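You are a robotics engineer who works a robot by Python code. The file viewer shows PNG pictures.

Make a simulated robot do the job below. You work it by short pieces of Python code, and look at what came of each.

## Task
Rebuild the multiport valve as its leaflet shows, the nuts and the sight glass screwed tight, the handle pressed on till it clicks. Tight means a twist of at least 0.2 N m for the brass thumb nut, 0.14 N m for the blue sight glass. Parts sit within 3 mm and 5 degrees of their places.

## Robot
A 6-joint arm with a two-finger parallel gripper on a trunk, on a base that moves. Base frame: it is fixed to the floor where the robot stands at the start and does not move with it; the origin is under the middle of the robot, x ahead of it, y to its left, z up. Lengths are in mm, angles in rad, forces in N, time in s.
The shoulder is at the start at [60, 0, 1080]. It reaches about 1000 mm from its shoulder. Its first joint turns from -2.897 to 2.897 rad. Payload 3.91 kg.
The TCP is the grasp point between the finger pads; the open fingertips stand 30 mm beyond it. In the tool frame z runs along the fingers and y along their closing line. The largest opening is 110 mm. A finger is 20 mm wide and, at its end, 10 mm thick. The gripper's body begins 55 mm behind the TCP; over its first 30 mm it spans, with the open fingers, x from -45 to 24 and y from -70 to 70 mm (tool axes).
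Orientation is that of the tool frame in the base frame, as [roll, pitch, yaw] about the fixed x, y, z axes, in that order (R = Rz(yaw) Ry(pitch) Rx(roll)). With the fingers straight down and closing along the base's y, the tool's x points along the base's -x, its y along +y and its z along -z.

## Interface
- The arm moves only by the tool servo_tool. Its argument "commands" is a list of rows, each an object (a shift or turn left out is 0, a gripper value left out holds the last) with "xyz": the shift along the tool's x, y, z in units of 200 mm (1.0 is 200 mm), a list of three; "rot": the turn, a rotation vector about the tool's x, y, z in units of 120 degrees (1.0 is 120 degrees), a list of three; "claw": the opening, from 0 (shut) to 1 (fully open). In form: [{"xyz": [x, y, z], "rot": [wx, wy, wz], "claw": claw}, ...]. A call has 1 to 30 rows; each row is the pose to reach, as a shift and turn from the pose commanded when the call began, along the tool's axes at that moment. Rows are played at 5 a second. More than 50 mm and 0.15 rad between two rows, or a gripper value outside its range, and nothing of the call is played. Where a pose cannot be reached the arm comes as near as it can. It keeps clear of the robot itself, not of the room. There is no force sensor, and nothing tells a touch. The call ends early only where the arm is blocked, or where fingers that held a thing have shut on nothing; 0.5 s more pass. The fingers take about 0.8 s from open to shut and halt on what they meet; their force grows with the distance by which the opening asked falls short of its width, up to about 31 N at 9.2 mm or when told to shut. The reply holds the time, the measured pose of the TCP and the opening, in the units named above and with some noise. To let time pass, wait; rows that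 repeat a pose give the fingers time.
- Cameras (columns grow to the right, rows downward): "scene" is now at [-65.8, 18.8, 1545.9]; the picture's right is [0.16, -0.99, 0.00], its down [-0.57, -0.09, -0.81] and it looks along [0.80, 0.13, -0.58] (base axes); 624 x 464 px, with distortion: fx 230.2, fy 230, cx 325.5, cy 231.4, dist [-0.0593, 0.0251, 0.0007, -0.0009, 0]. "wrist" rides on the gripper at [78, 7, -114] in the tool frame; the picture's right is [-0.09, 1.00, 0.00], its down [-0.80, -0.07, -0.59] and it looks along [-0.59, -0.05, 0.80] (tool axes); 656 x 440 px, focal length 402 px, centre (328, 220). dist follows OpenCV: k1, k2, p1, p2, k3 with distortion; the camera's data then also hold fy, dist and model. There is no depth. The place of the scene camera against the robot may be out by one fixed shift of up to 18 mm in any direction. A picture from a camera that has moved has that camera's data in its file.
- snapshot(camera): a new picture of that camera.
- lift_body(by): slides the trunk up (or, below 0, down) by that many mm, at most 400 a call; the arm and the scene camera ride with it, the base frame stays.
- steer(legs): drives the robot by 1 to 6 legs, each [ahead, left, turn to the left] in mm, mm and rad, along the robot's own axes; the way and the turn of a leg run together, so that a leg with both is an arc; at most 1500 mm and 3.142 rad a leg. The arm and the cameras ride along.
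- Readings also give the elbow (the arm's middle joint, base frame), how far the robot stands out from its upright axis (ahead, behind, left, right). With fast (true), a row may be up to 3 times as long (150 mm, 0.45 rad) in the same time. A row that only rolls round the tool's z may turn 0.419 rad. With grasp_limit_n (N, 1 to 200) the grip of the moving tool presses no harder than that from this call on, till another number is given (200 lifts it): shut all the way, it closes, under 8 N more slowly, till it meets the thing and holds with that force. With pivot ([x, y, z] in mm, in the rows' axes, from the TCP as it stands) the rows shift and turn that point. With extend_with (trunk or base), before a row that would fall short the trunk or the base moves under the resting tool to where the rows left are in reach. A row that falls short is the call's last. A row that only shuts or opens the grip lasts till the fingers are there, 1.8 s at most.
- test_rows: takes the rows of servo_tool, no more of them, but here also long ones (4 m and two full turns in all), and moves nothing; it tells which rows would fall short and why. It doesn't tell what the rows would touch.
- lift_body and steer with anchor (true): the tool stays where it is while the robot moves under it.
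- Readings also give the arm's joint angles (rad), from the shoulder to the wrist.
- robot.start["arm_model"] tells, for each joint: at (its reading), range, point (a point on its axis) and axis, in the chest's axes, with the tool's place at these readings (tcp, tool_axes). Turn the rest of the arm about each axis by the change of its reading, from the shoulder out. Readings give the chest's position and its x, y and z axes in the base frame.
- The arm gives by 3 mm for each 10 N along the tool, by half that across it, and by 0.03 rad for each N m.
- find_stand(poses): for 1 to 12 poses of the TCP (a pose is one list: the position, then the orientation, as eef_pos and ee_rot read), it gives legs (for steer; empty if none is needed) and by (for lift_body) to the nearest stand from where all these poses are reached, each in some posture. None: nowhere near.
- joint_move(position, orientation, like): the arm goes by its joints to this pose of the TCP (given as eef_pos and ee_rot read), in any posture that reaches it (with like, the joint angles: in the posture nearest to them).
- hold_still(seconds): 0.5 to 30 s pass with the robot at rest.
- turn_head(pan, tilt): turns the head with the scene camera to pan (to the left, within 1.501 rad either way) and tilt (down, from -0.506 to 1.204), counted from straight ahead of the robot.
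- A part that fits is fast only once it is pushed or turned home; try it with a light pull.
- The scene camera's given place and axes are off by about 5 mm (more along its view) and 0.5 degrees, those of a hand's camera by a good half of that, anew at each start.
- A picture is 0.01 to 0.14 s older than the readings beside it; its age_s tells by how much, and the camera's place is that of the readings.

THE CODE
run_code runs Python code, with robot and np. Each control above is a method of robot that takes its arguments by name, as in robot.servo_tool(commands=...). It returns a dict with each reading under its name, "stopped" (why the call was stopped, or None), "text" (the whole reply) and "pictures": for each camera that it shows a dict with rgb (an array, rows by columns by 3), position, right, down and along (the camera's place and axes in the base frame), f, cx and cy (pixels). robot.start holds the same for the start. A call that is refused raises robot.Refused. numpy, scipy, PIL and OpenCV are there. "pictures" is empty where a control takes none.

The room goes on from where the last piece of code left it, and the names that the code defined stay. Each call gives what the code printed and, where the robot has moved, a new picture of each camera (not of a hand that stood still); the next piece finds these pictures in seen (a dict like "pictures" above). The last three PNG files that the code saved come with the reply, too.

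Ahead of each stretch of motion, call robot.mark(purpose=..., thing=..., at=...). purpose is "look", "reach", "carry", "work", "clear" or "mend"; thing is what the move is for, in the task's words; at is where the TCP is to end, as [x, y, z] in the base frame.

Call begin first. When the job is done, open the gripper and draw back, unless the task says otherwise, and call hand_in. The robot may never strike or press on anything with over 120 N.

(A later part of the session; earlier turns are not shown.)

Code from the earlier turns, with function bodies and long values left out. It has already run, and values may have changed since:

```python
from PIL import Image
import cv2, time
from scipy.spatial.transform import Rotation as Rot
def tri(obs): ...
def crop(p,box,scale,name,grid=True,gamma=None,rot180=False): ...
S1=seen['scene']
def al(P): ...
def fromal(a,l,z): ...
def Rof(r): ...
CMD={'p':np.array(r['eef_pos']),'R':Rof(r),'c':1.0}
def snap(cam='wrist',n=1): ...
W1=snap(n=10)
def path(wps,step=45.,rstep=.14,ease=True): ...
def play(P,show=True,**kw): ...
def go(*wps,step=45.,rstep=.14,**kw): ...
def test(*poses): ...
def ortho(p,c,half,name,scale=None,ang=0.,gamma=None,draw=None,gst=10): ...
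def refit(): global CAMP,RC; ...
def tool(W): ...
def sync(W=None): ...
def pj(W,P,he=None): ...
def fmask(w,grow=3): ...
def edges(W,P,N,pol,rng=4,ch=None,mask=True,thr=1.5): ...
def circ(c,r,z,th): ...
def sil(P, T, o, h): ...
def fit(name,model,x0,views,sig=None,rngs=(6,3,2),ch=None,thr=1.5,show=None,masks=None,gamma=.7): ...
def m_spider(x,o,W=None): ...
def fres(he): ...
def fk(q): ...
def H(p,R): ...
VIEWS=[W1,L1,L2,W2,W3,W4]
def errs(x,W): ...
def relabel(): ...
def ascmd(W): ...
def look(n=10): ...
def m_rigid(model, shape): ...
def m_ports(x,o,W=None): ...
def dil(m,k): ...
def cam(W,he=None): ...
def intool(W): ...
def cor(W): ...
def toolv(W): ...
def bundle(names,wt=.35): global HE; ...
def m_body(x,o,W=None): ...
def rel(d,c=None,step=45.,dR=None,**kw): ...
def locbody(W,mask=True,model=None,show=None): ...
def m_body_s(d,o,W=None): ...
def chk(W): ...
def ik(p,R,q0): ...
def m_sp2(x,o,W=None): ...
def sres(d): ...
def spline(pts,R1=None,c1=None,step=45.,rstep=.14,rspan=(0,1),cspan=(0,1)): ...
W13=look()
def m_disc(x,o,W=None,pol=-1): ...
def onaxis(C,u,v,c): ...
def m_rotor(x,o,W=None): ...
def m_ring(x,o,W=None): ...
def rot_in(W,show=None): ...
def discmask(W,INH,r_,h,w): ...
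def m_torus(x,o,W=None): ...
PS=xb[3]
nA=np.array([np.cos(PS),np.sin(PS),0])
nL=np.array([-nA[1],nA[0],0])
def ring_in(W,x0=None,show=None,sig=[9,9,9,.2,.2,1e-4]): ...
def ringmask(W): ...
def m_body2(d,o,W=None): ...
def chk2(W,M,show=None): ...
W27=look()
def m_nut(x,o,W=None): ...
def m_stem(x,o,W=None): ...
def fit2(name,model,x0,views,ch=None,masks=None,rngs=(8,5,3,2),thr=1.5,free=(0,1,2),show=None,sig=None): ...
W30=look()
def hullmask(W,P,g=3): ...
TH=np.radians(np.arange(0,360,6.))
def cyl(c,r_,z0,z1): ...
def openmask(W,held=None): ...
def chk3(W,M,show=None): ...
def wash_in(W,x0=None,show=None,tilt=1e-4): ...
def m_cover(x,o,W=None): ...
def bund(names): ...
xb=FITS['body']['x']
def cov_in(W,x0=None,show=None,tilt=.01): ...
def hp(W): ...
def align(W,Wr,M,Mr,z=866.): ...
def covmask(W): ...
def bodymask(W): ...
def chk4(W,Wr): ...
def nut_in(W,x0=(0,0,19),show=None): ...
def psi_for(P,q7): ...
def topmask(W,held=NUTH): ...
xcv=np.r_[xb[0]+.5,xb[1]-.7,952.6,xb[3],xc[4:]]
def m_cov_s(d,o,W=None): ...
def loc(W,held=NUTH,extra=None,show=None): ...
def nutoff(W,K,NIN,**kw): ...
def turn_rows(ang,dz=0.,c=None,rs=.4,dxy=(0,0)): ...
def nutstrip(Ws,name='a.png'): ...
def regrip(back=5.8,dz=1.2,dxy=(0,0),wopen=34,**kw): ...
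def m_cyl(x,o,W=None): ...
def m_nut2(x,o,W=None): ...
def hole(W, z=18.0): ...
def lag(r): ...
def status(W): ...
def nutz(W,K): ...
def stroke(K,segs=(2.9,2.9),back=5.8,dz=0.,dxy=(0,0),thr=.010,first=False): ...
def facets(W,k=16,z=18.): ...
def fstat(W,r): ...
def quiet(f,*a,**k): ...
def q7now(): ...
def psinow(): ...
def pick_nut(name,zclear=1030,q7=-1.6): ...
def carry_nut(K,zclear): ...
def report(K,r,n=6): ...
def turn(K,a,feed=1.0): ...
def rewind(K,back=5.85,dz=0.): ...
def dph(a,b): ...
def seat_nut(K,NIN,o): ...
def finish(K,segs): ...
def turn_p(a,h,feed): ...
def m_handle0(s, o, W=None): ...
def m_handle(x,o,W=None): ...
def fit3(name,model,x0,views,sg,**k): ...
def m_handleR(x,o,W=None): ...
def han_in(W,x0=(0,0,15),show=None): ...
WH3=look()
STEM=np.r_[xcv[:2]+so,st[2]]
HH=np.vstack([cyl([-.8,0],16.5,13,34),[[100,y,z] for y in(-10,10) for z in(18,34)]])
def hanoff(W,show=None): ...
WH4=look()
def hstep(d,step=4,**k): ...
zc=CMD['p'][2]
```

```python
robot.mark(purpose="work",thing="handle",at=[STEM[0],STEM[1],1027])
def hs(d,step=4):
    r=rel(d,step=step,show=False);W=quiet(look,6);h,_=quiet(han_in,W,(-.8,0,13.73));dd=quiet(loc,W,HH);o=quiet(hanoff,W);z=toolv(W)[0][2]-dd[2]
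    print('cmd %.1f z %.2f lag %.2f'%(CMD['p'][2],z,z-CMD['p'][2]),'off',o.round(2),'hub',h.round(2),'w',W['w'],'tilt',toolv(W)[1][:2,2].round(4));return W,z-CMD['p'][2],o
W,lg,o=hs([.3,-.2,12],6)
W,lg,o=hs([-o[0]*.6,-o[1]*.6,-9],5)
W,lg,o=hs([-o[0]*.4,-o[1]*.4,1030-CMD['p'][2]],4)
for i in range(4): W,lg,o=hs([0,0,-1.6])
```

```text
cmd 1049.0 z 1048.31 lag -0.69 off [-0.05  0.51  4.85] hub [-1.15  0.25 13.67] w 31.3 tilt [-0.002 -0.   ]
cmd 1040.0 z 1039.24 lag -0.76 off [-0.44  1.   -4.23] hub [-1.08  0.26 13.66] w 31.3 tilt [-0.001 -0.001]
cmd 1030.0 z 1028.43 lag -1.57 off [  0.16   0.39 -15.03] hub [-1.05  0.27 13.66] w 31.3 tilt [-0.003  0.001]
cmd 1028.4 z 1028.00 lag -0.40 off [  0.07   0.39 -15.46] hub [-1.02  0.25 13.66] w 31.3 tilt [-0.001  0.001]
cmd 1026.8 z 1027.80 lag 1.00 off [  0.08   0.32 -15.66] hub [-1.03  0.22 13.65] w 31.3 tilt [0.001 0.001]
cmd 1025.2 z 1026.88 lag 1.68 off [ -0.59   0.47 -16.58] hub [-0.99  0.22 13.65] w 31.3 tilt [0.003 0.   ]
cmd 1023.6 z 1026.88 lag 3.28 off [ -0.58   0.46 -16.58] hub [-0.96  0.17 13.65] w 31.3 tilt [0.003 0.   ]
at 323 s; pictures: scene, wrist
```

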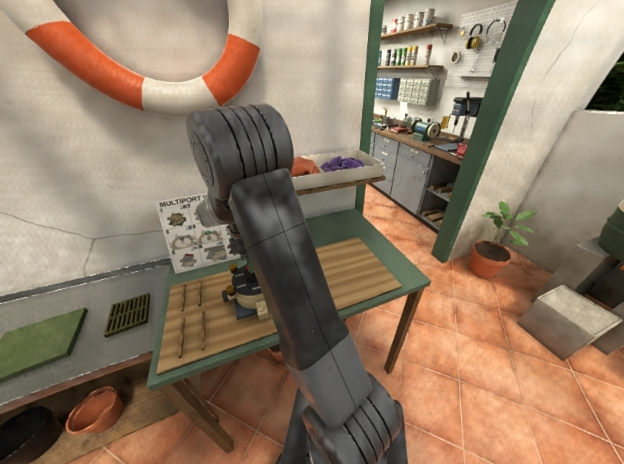

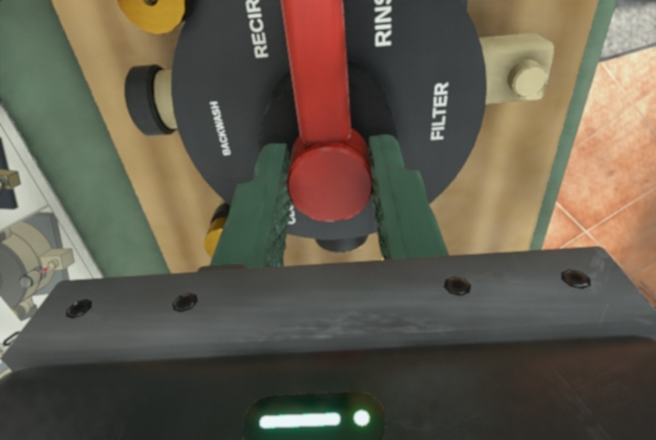

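```python
W,lg,o=hs([0,0,-3])
W,lg,o=hs([0,0,1028.6-CMD['p'][2]],3)
if abs(CMD['p'][2]+lg-1026.9)<.3: W,lg,o=hs([0,0,1.2])
```

```text
cmd 1020.6 z 1026.83 lag 6.23 off [ -0.59   0.47 -16.63] hub [-0.98  0.18 13.65] w 31.3 tilt [0.003 0.   ]
cmd 1028.6 z 1027.75 lag -0.85 off [ -0.19  -0.41 -15.71] hub [-1.09  0.17 13.65] w 31.3 tilt [-0.001  0.004]
at 324 s; pictures: scene, wrist
```

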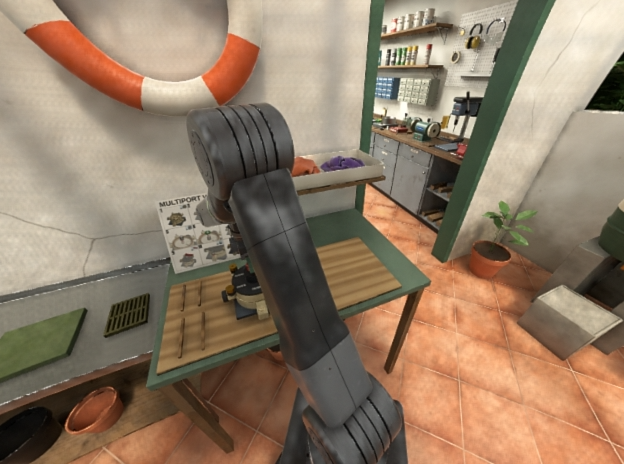

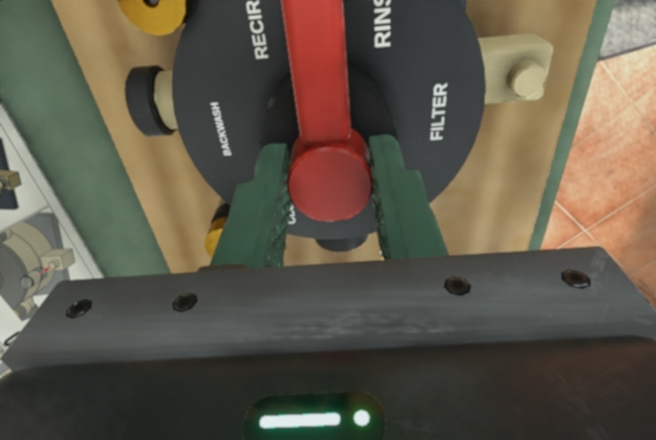

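```python
for i in range(6):
    W,lg,o=hs([0,0,1.5])
    if lg<-2.6: break
```

```text
cmd 1030.1 z 1028.87 lag -1.23 off [ -0.16  -0.34 -14.6 ] hub [-1.08  0.19 13.65] w 31.3 tilt [0.    0.002]
cmd 1031.6 z 1028.86 lag -2.74 off [ -0.12  -0.31 -14.6 ] hub [-1.04  0.18 13.65] w 31.3 tilt [-0.001  0.001]
at 325 s; pictures: scene, wrist
```

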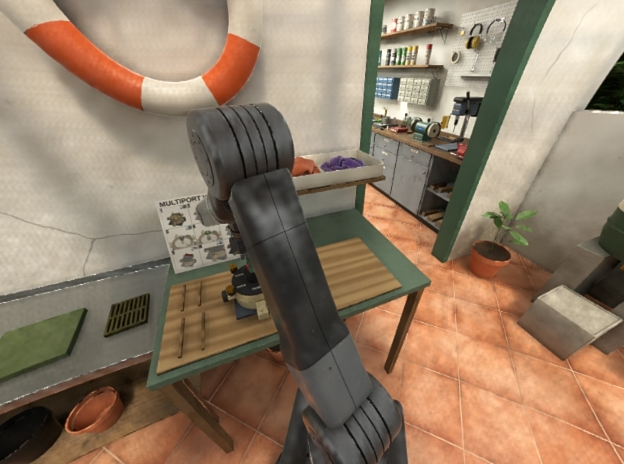

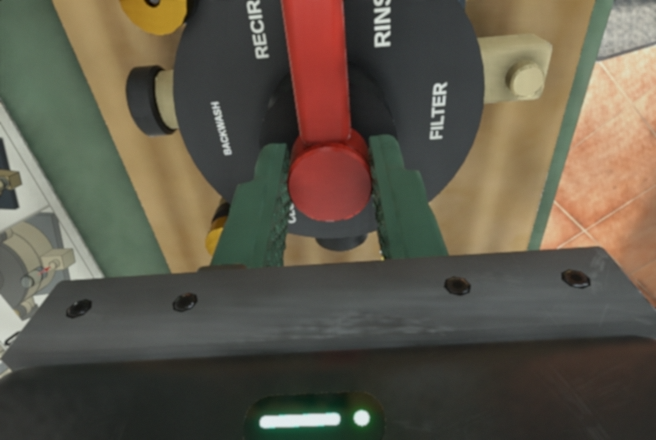

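```python
W,lg,o=hs([0,0,.7])
held=abs(CMD['p'][2]+lg-1028.87)<.3;print(held)
W,lg,o=hs([0,0,1023-CMD['p'][2]],3)
```

```text
cmd 1032.3 z 1028.88 lag -3.42 off [ -0.08  -0.32 -14.58] hub [-1.04  0.2  13.65] w 31.3 tilt [-0.001  0.001]
True
cmd 1023.0 z 1026.83 lag 3.83 off [  0.14  -0.36 -16.63] hub [-1.03  0.19 13.65] w 31.3 tilt [0.003 0.001]
at 326 s; pictures: scene, wrist
```

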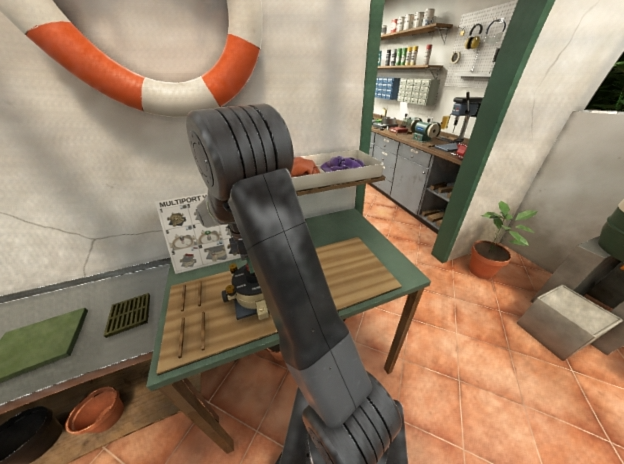

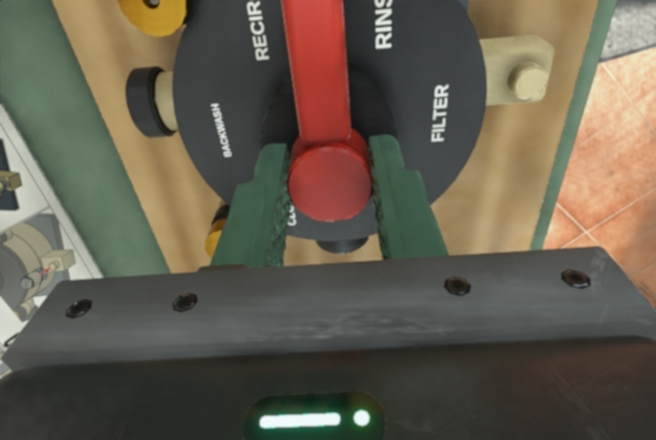

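```python
WH5=W
def vis(W,P,m=25):
    u,v=pj(W,P)[0];return m<u<656-m and m<v<300 and not dil(fmask(W.get('w',110)),m//2)[int(v),int(u)]
np0=tri([(cor(WH5),528,78),(cor(W1),238,111.5)]);print(np0);np0=np0[0]
NV=[W for W in VIEWS if vis(W,np0)];print(len(NV))
g0=tri([(cor(W13),426,61),(cor(W30),103,93)]);print(g0);g0=g0[0]
GV=[W for W in VIEWS if vis(W,g0-[0,0,18],32)];print(len(GV))
def sheet(Vs,P,h,s,name,n=6):
    ims=[]
    for W in Vs:
        u,v=pj(W,P)[0].astype(int);a=crop(W,(u-h,v-h,u+h,v+h),s,name);cv2.putText(a,str([i for i,V in enumerate(VIEWS) if V is W][0]),(5,a.shape[0]-8),0,.6,(255,255,255),1);ims.append(a)
    while len(ims)%n: ims.append(ims[0]*0)
    Image.fromarray(np.vstack([np.hstack(ims[i:i+n]) for i in range(0,len(ims),n)])).save(name)
def distinct(Vs,d=25):
    out=[]
    for W in Vs:
        if all(np.linalg.norm(W['position']-V['position'])>d for V in out): out.append(W)
    return out
NV=distinct(NV);GV=distinct(GV)
sheet(NV[:12],np0,45,3.8,'a.png',4);sheet(GV[:12],g0-[0,0,18],45,3.8,'b.png',4)
```

```text
(array([529.202, 185.786, 918.547]), [0.81, 0.81])
37
(array([734.994,  42.587, 892.919]), [0.34, 0.34])
23
at 326 s; pictures: a.png, b.png
```

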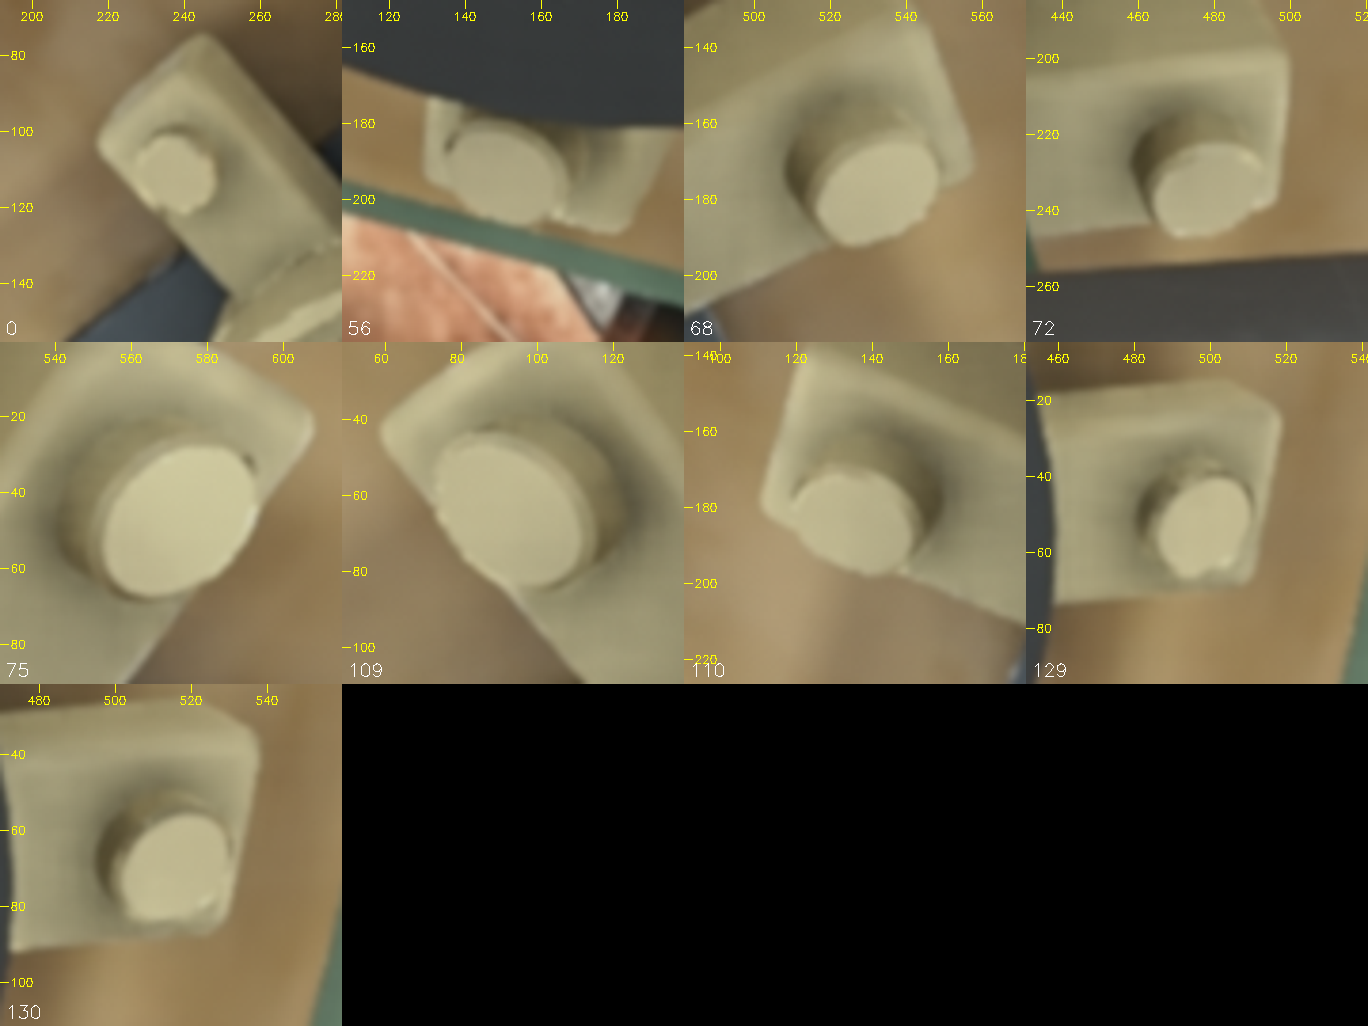

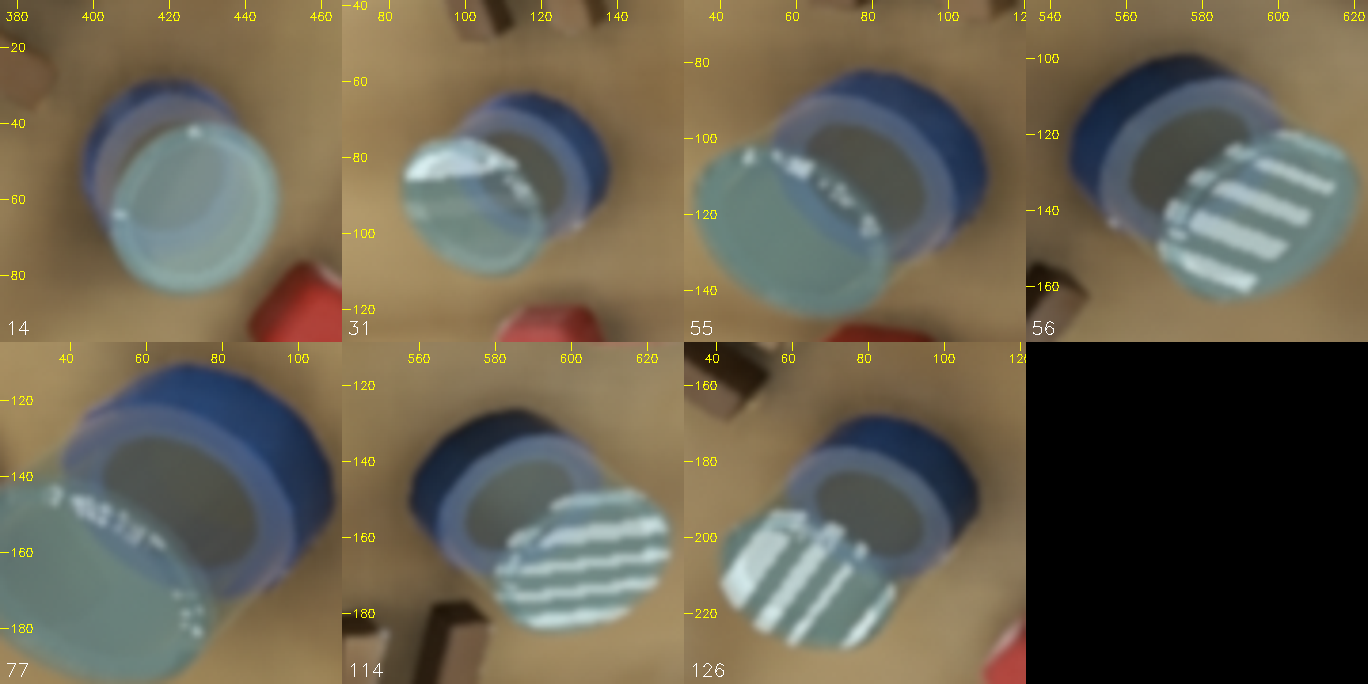

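```python
def m_nip(x,o,W=None):
    cx,cy,z,r_=x;P,T=circ((cx,cy),r_,z,np.radians(np.arange(0,360,8.)));return P,T,-1
NVv=[VIEWS[i] for i in(0,68,72,75,109,110,129,130)]
xn=fit2('nip',m_nip,np.r_[np0,7.8],NVv,rngs=(3,2,2),thr=.8,free=(0,1));print('nipple rel. body',al(xn[:3])-al(np.r_[xb[:2],0]))
print('block corners',[al(tri(o)[0])-al(np.r_[xb[:2],0]) for o in ([(cor(VIEWS[75]),608,23),(cor(VIEWS[68]),557,173),(cor(VIEWS[129]),510,67)],[(cor(VIEWS[109]),59,42),(cor(VIEWS[110]),111,178),(cor(VIEWS[0]),217.5,103)])])
def m_glass(x,o,W=None):
    cx,cy,z,rt,hb,rb=x;b=np.arctan2(cy-o[1],cx-o[0])
    P,T=circ((cx,cy),rt,z,b+np.radians(np.arange(-88,89,8.)));P2,T2=circ((cx,cy),rb,z-hb,b+np.pi+np.radians(np.arange(-80,81,8.)));return np.vstack([P,P2]),np.vstack([T,T2]),-1
BL=[-1,0,1]
xg=fit2('glass',m_glass,np.r_[g0,14,32,14.5],GV,ch=BL,rngs=(5,3,2),thr=.8,free=(0,1),show='a.png')
crop(W1,(0,180,656,440),2,'b.png',gamma=.6);S6=snap('scene',8);crop(S1,(140,170,250,285),9,'c.png',gamma=.7);
```

```text
nip [529.073 186.155 920.605   8.043] [43, 26, 28, 44, 40, 38, 44, 41] rms 1.17
nipple rel. body [-110.143   -0.43   920.605]
block corners [array([-124.095,   12.849,  910.488]), array([-124.972,  -13.135,  908.784])]
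glass [735.794  42.586 894.634  13.198  34.046  13.75 ] [44, 44, 44, 44, 44, 44, 44] rms 1.15
at 326 s; pictures: a.png, b.png, c.png
```

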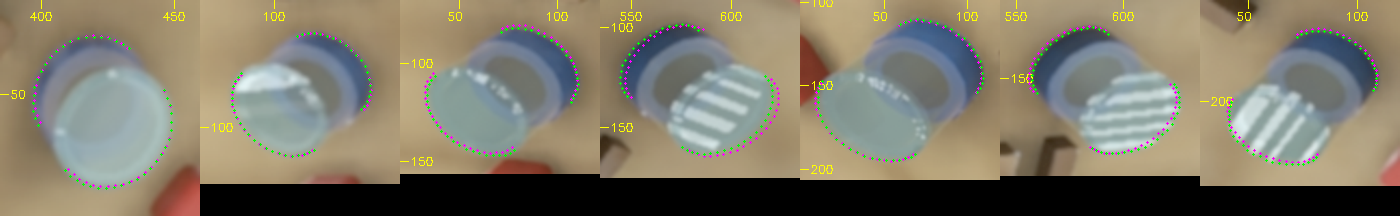

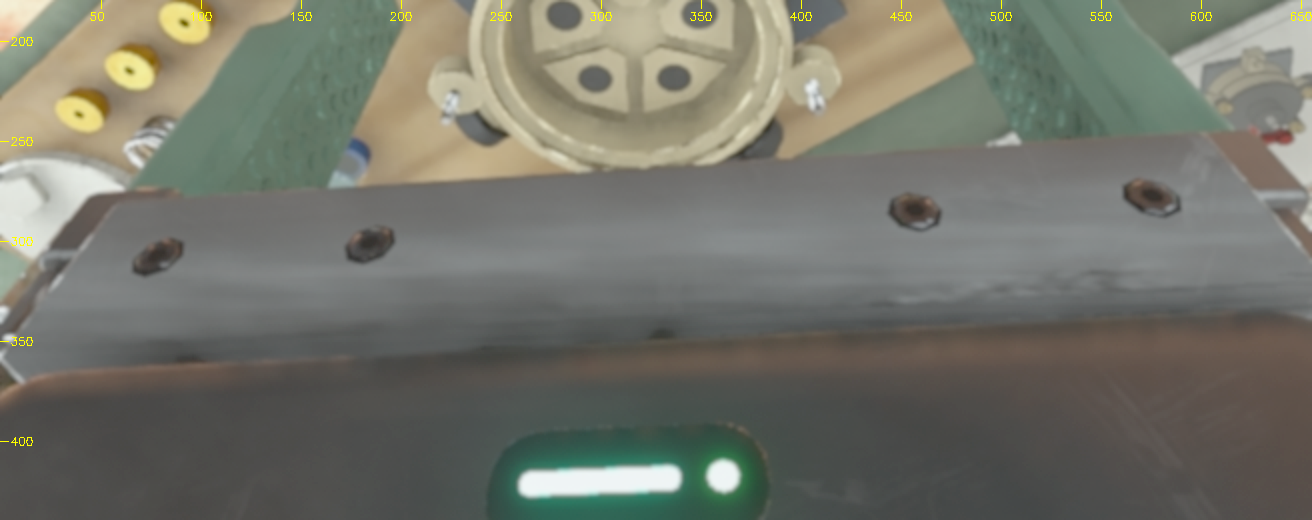

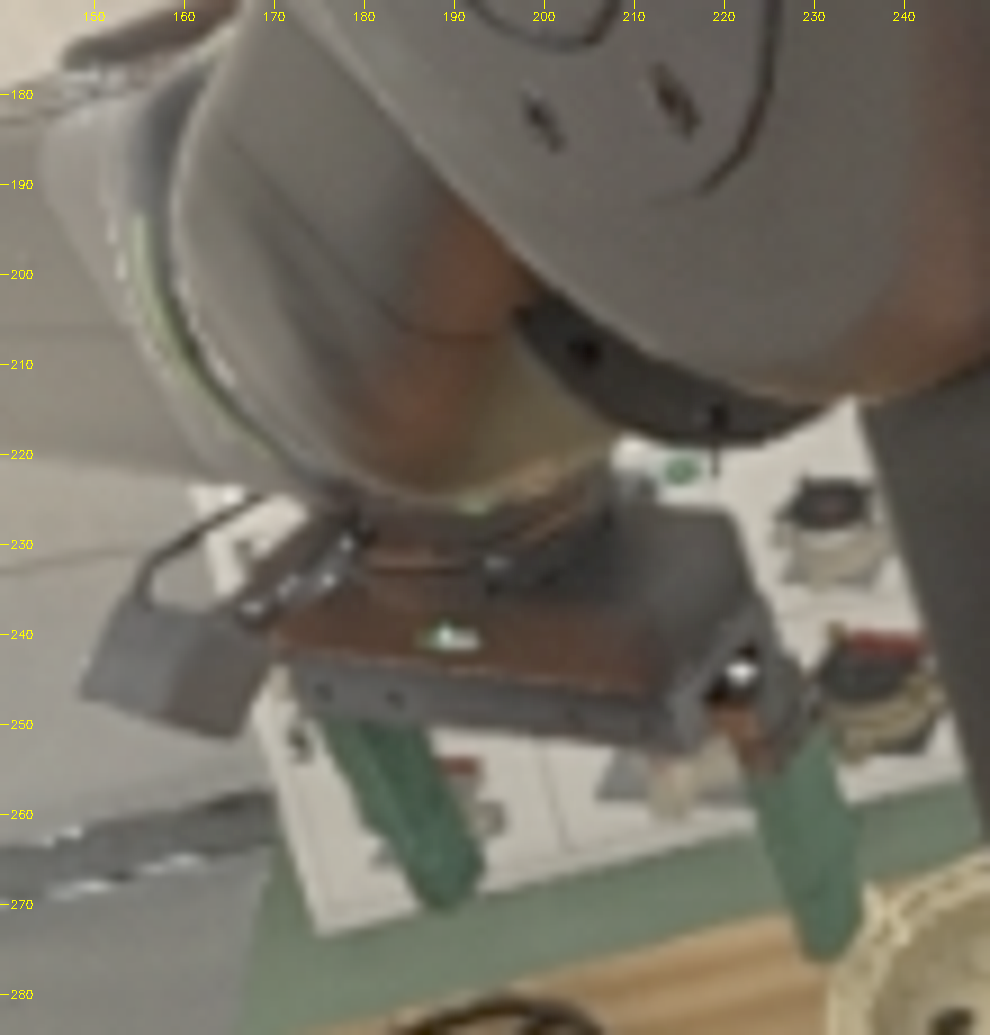

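```python
p=CMD['p']+[0,0,3]
robot.mark(purpose="clear",thing="handle",at=[p[0],p[1],1062])
go((p,None,None),(None,None,42/110),show=False)
robot.mark(purpose="reach",thing="blue sight glass",at=[xg[0],xg[1],913])
t=np.r_[xg[:2]-[.3,1],0];d=t-p;d[2]=0;d/=np.linalg.norm(d);dps=psi_for(t,-2.0)-psinow()
play(spline([[p[0],p[1],1068],np.r_[(p+d*125)[:2],1060],t+[0,0,955]],[0,0,-dps],40/110,rspan=(.2,1)))
WG1=look()
x=fit('tmp',m_glass,xg,[WG1],ch=BL,rngs=(8,5,3,2),thr=.8,sig=[9,9,.5,.3,.3,.3],show='a.png');print(toolv(WG1)[0])
```

```text
t 329.9 pos [736.2, 42.0, 956.7] cmd [735.494  41.586 955.   ] drot [-0.001 -0.    -0.001] w 39.0 q [-0.419, 0.77, 0.0, 1.47, -0.002, 0.902, -2.0]
tool [736.932  42.054 954.866] -cmd [ 1.438  0.468 -0.134] drot [-0.002  0.001  0.001]
tmp [735.949  41.866 894.472  13.287  33.444  13.606] n [44] med 0.11 rms 0.22
[736.932  42.054 954.866]
at 330 s; pictures: scene, wrist, a.png
```

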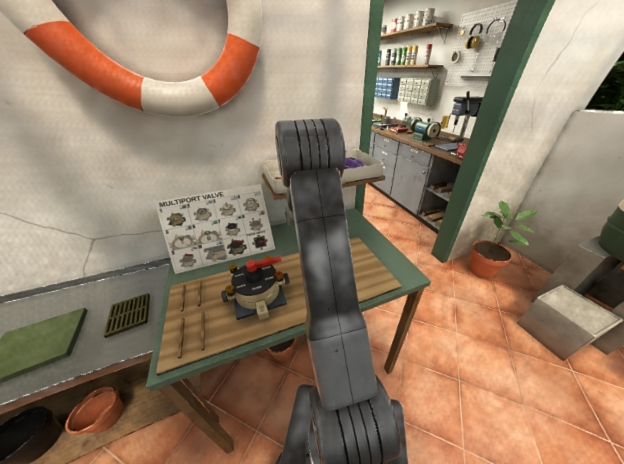

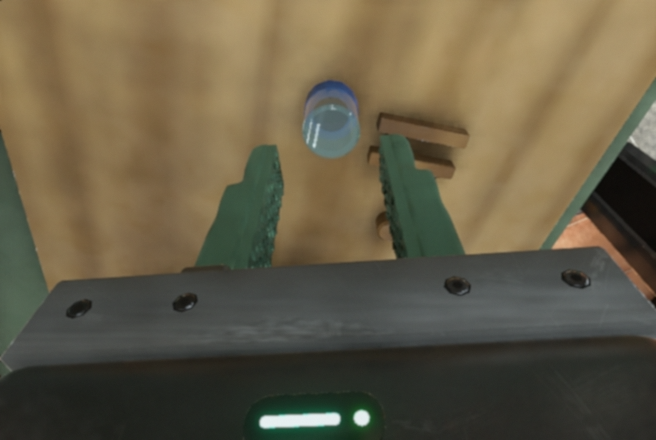

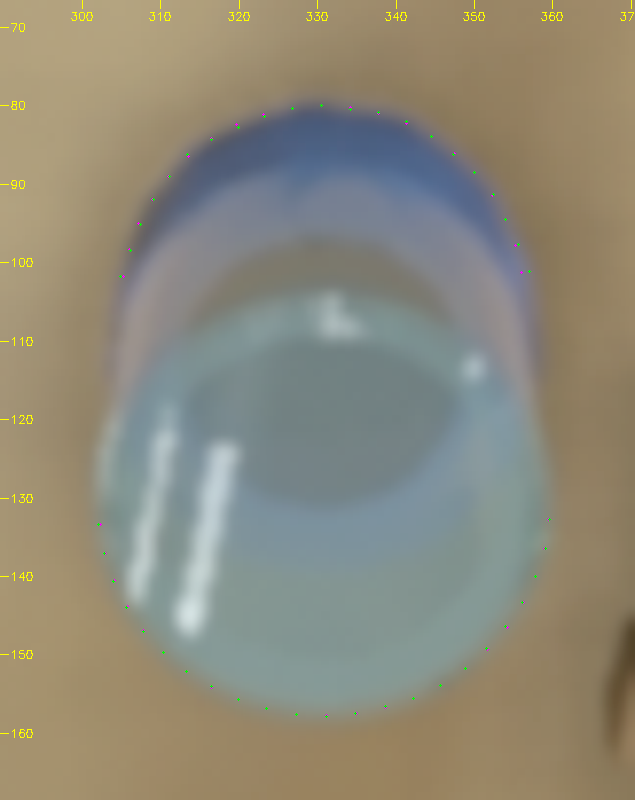

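```python
GS=x[3:].copy()
dd=np.r_[x[:2],913]-toolv(WG1)[0];p=CMD['p']
go((p+dd*[.7,.7,.6],None,None),(p+dd*[.7,.7,1],None,None))
def glass_in(W,z=18.5,sz=.3,show=None,top=False):
    p,R=toolv(W)
    m=m_glass if not top else (lambda x,o,W=None:tuple(a[:23] for a in m_glass(x,o)[:2])+(-1,))
    x=quiet(fit,'tmp',m,np.r_[p+R@[0,0,z],GS],[W],ch=BL,rngs=(8,5,3,2),thr=.8,sig=[9,9,sz,.1,.2,.1],show=show);return R.T@(x[:3]-p),R.T@(x[:3]-[0,0,x[4]]-p)
WG2=look();h,_=glass_in(WG2,toolv(WG2)[0][2]-894.5);print(h);assert np.hypot(*h[:2])<3.5
p=CMD['p']+CMD['R']@np.array([h[0]*.75,h[1]*.6,0])
r=go((p,None,32/110),(None,None,0.),grasp_limit_n=20);assert 24<r['gripper_width']<30
robot.mark(purpose="carry",thing="blue sight glass",at=[xn[0],xn[1],966])
t=np.r_[xn[:2]-[.8,1],0];dps=psi_for(t,-2.92)-psinow()
play(spline([p+[0,0,55],fromal(548,-255,1012),t+[0,0,1018]],[0,0,-dps],rspan=(.1,1)))
WG3=look();GIN,GB=glass_in(WG3,h[2]);print(GIN,GB);crop(WG3,(260,40,400,220),5.5,'a.png');
```

```text
t 330.8 pos [736.1, 42.5, 915.1] cmd [734.806  41.454 913.134] drot [-0.003  0.001 -0.001] w 39.0 q [-0.421, 0.84, 0.0, 1.487, -0.002, 0.815, -1.998]
tool [735.947  42.802 916.026] -cmd [1.14  1.347 2.892] drot [-0.002  0.002 -0.001]
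[-0.87   0.604 21.215]
t 331.8 pos [735.0, 41.4, 915.6] cmd [734.077  41.616 913.134] drot [-0.006  0.004 -0.001] w 25.8 q [-0.421, 0.84, 0.0, 1.491, -0.003, 0.817, -1.998]
t 335.2 pos [526.9, 186.2, 1018.3] cmd [ 528.273  185.155 1018.   ] drot [ 0.001 -0.003 -0.002] w 25.7 q [-0.953, 0.473, 0.0, 1.761, 0.0, 0.901, -2.92]
tool [ 528.177  186.993 1019.58 ] -cmd [-0.095  1.838  1.58 ] drot [ 0.002 -0.002 -0.001]
[-0.271 -0.171 21.168] [-0.38  -0.168 54.548]
at 335 s; pictures: scene, wrist, a.png
```

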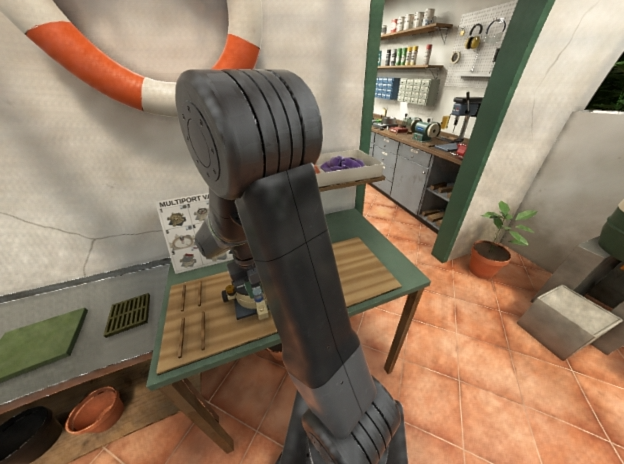

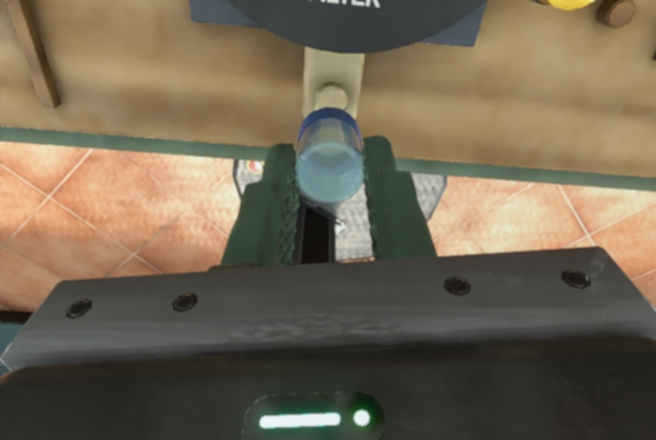

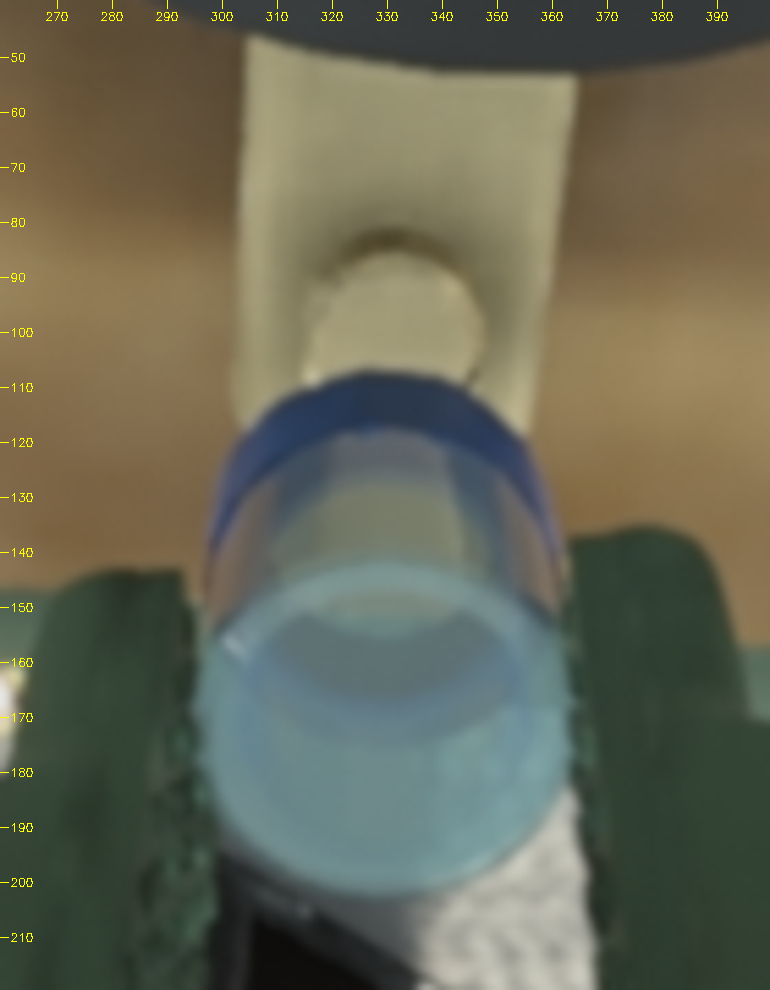

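```python
GH=cyl([-.3,0],14,20,55)
def gmask(W): return fmask(W['w'])|hullmask(intool(W),GH,2)
xn1=fit('tmp',m_nip,xn,[WG3],sig=[9,9,.01,.3],masks=[gmask(WG3)],rngs=(5,3,2),thr=.6)
def m_loc(x,o,W=None):
    cx,cy,dz,l1,l2,ca,cl=x;c=np.array([cx,cy,0]);s=np.arange(-10,22,2.)[:,None]
    P1=c+s*nA+l1*nL+[0,0,909.5+dz];P2=c+s*nA+l2*nL+[0,0,909.5+dz];P3,T3=circ(c+ca*nA+cl*nL,75.5,952.6+dz,PS+np.pi+np.radians(np.arange(-50,51,2.)))
    return np.vstack([P1,P2,sil(P3,T3,o,7.5)]),np.vstack([np.tile(-nA,(len(s),1)),np.tile(nA,(len(s),1)),T3]),np.r_[-np.ones(2*len(s)),np.ones(len(P3))]
xl=fit('tmp',m_loc,np.r_[xn1[:2],0,15,-15,110,-.5],[WG3],sig=[.001,.001,.001,9,9,9,9],masks=[gmask(WG3)],ch=[0,1,0],show='a.png')
def goff(W,show=None):
    x=fit('loc',m_loc,xl,[W],sig=[9,9,.5,.001,.001,.001,.001],masks=[gmask(W)],ch=[0,1,0],show=show);p,R=toolv(W);o=p+R@GB-np.r_[x[:2],xn[2]+x[2]];print('glass bottom - nipple top',o,'tilt',R[:2,2]);return o
o=goff(WG3)
p=CMD['p'];dd=np.array([-o[0]*.75,-o[1]*.75,3.5-o[2]])
go((p+dd*[1,1,.6],None,None),(p+dd,None,None))
WG4=look();o=goff(WG4,'b.png')
```

```text
tmp [529.323 186.344 920.605   8.185] n [26] med 0.3 rms 0.7
tmp [529.323 186.344   0.     16.376 -15.431 108.111  -0.225] n [73] med 0.24 rms 0.35
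loc [529.503 186.506   0.872  16.376 -15.431 108.111  -0.225] n [73] med 0.2 rms 0.32
glass bottom - nipple top [-1.591  0.481 43.554] tilt [0.002 0.002]
t 336.0 pos [531.3, 186.1, 978.9] cmd [529.466 184.794 977.946] drot [ 0.001 -0.003 -0.002] w 25.7 q [-0.948, 0.555, 0.0, 1.794, 0.0, 0.789, -2.925]
tool [530.16  185.819 978.401] -cmd [0.694 1.025 0.455] drot [ 0.002 -0.002 -0.003]
loc [529.075 186.242   0.731  16.376 -15.431 108.111  -0.225] n [68] med 0.17 rms 0.33
glass bottom - nipple top [ 0.796 -0.417  2.516] tilt [0.002 0.002]
at 336 s; pictures: scene, wrist, a.png, b.png
```

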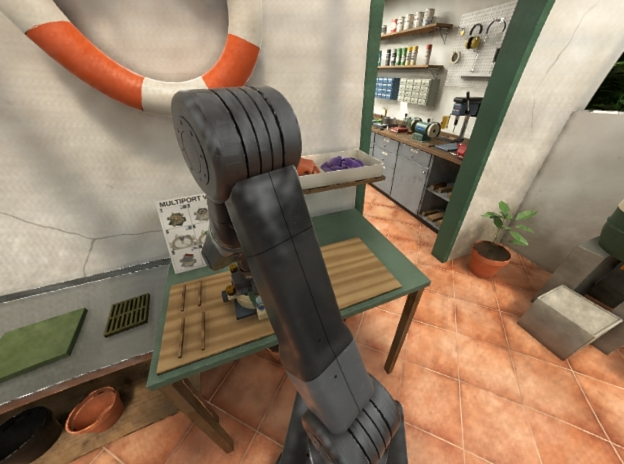

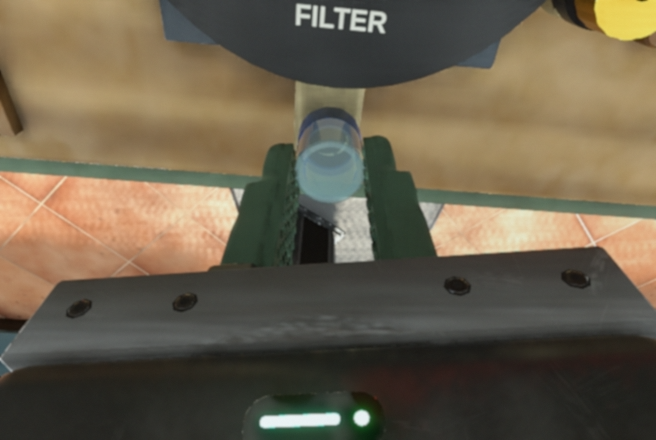

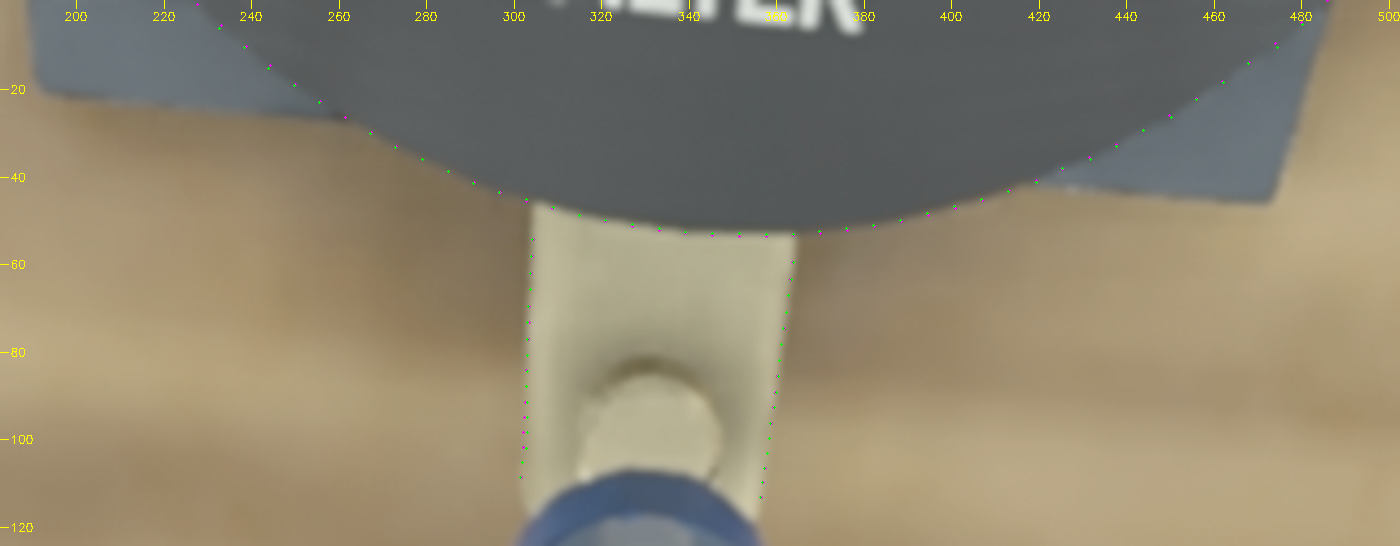

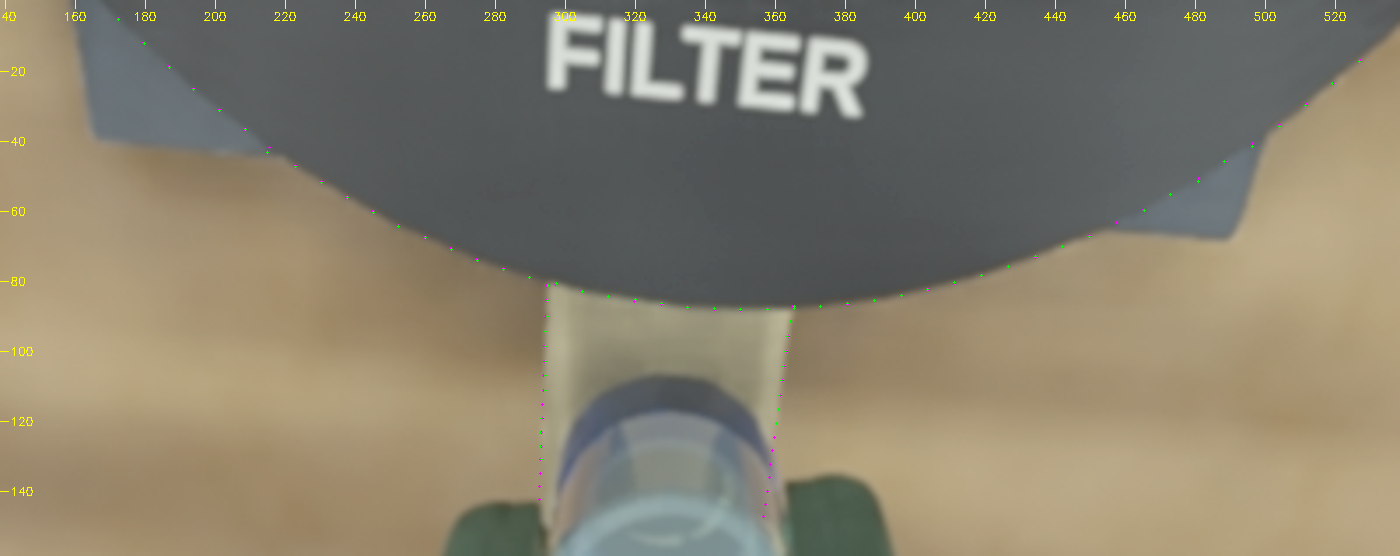

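```python
ims=[]
for W in (WG3,WG4):
    a=crop(W,(295,75,365,175),10,'a.png');a=np.clip((a.astype(float)-70)*2.2,0,255).astype(np.uint8)
    x=quiet(fit,'loc',m_loc,xl,[W],sig=[9,9,.5,.001,.001,.001,.001],masks=[gmask(W)],ch=[0,1,0]);p,R=toolv(W)
    for P,col in ((circ(x,8.1,xn[2]+x[2],TH[::2])[0],(255,0,255)),(circ(GB,9.5,GB[2],TH[::2])[0]@R.T+p,(255,0,0))):
        for q in pj(W,P): cv2.circle(a,(int((q[0]-295+.5)*10),int((q[1]-75+.5)*10)),2,col,-1)
    ims.append(a)
Image.fromarray(np.hstack(ims)).save('a.png')
for W in (WH3,WH4,WH5):
    d=quiet(loc,W,HH);x=quiet(fit,'tmp',m_nip,xn+np.r_[d[:3],0],[W],sig=[9,9,.01,.3],rngs=(3,2,2),thr=.6);print(al(x[:3]-d[:3]-xcv[:3]),x[3])
```

```text
[-109.526    0.854  -31.995] 7.859307739675669
[-109.453    0.621  -31.995] 7.967769236393606
[-110.129    1.12   -31.995] 8.499048442780124
at 336 s; pictures: a.png
```

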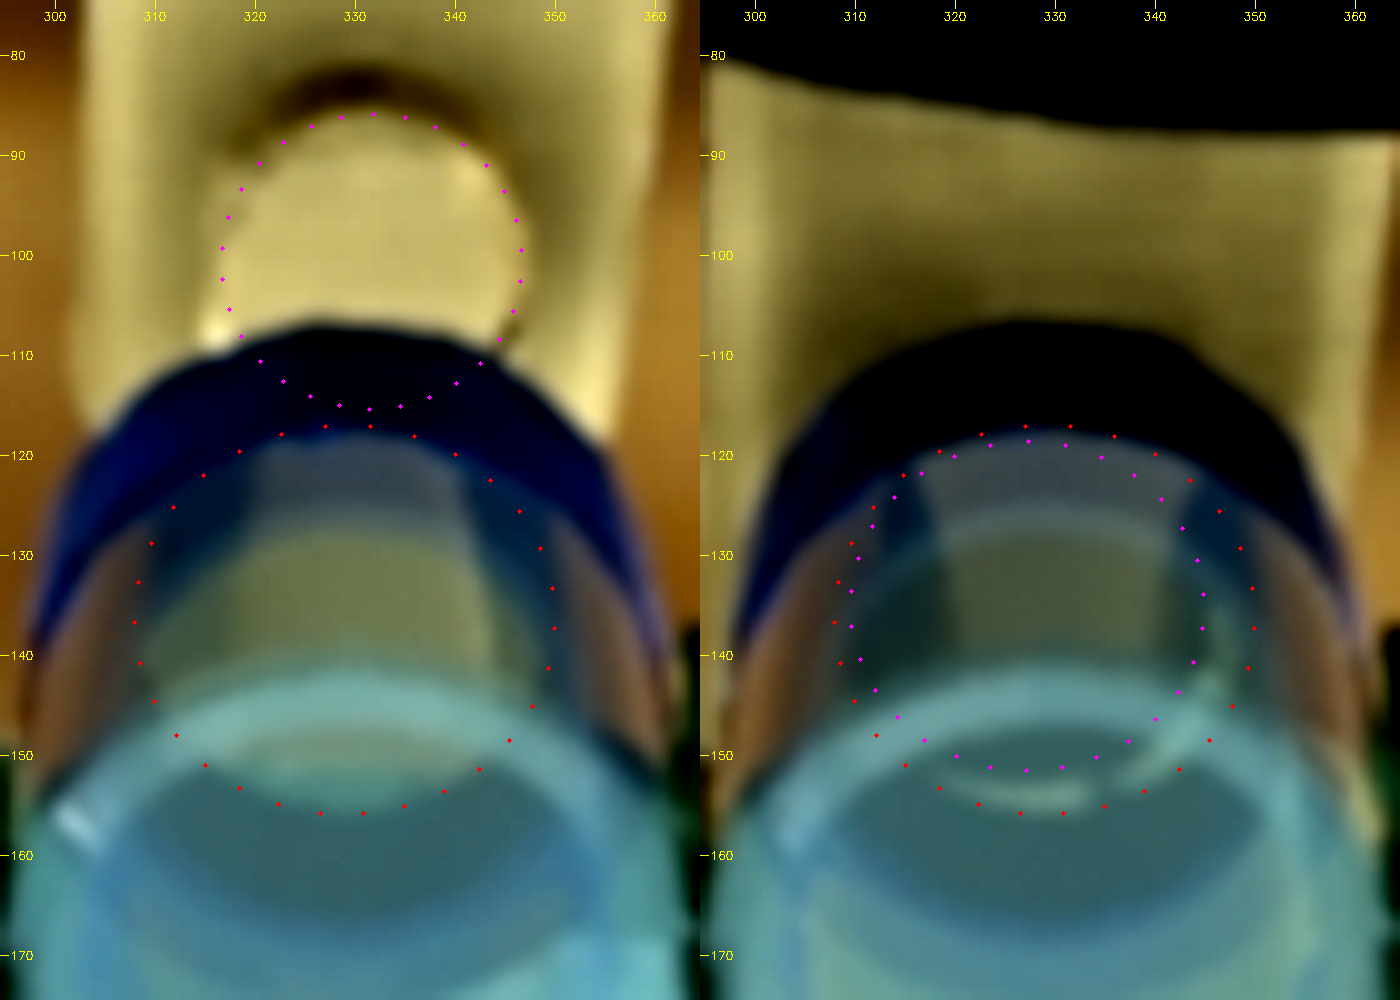

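```python
p=CMD['p']+[-.7,.4,0]
go((p+[0,0,-1],None,None),(p+[0,0,-7],None,None,3))
W=look(6);o=goff(W)
if o[2]<-3.3:
    rel([-o[0]*.4,-o[1]*.4,-4],step=2);W=look(6);o=goff(W)
print(glass_in(W,21.2))
```

```text
t 336.8 pos [529.8, 187.3, 974.8] cmd [528.766 185.194 970.946] drot [0. 0. 0.] w 25.7 q [-0.949, 0.565, 0.0, 1.792, 0.002, 0.782, -2.925]
tool [529.783 186.736 974.761] -cmd [1.018 1.542 3.815] drot [ 0.001 -0.    -0.001]
loc [529.591 186.427   0.401  16.376 -15.431 108.111  -0.225] n [68] med 0.22 rms 0.36
glass bottom - nipple top [-0.184  0.246 -0.794] tilt [0.    0.001]
(array([ 0.048, -0.175, 21.016]), array([ 0.013, -0.153, 54.59 ]))
at 337 s; pictures: scene, wrist
```

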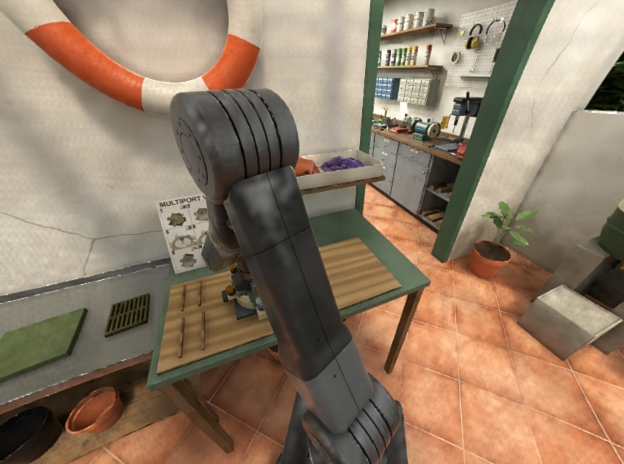

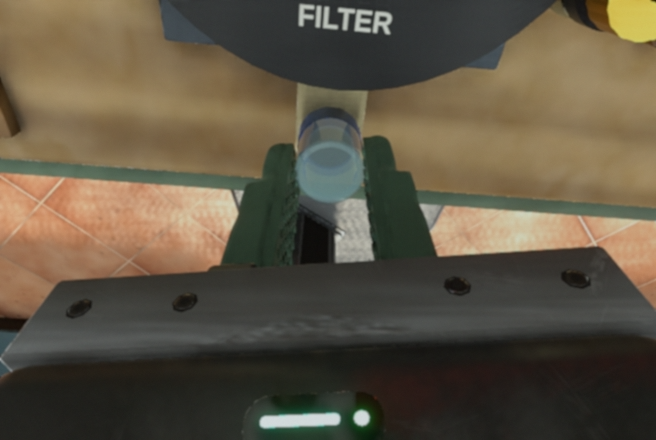

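```python
robot.mark(purpose="work",thing="blue sight glass",at=[xn[0],xn[1],966])
def greport(r,n=6):
    W=quiet(look,n);t_,b_=glass_in(W,GZ[0],sz=1.);p,R=toolv(W)
    print('t',r['t'],'q7',r['joint angles'][6],'w',r['gripper_width'],'tcp',p.round(1),r['eef_pos'][2],'dpos',(p-CMD['p']).round(1),'lag %.4f'%lag(r),'%.4f'%Rot.from_matrix(R@CMD['R'].T).as_rotvec()[2],'glass in tool',t_.round(2),'top z %.1f'%(p+R@t_)[2]);return W
GZ=[21.1]
WG5=greport(play(turn_rows(2.95,-.4),show=False))
```

```text
t 338.9 q7 0.026 w 25.7 tcp [528.5 186.7 971.4] 970.4 dpos [-0.3  1.6  0.9] lag -0.0026 -0.0042 glass in tool [ 0.34  0.2  20.74] top z 950.7
at 339 s; pictures: scene, wrist
```

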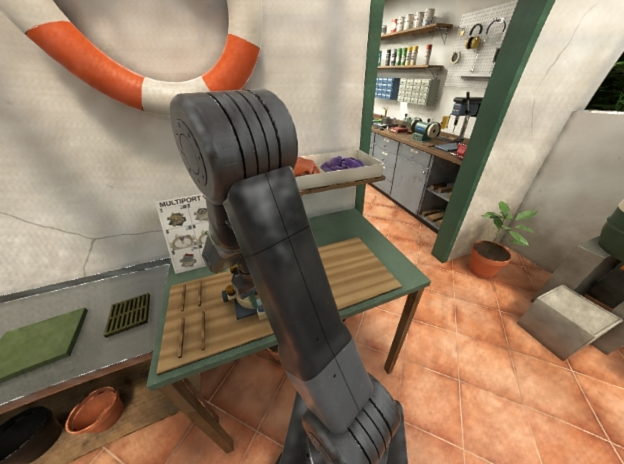

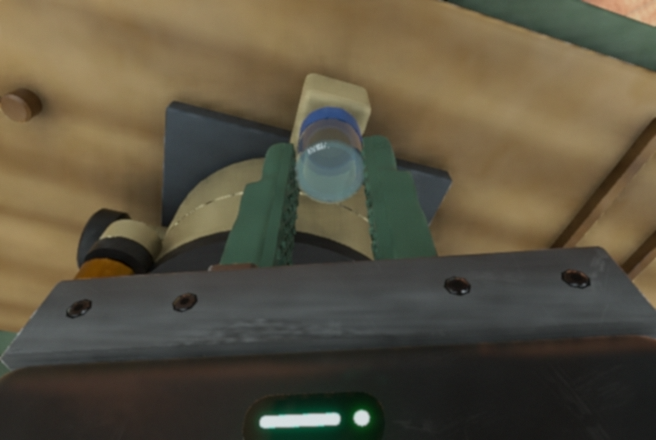

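```python
W=greport(rel([0,0,-3.5],step=2,show=False))
lg=tool(W)[0][2]-CMD['p'][2]
if lg<2: W=greport(rel([0,0,-2.],step=2,show=False))
WG6=greport(play(turn_rows(2.9,-.6),show=False));o=goff(WG6)
```

```text
t 339.3 q7 0.026 w 25.7 tcp [528.5 186.7 971.4] 970.4 dpos [-0.3  1.5  4.4] lag -0.0026 -0.0037 glass in tool [ 0.34  0.22 20.73] top z 950.7
t 341.5 q7 2.925 w 25.7 tcp [530.1 186.1 968.6] 969.6 dpos [1.3 0.9 2.2] lag -0.0008 -0.0019 glass in tool [ 0.22  0.05 21.12] top z 947.5
loc [531.103 190.464   7.139  16.376 -15.431 108.111  -0.226] n [50] med 0.59 rms 0.82
glass bottom - nipple top [ -1.377  -4.665 -13.644] tilt [-0.001  0.   ]
at 341 s; pictures: scene, wrist
```

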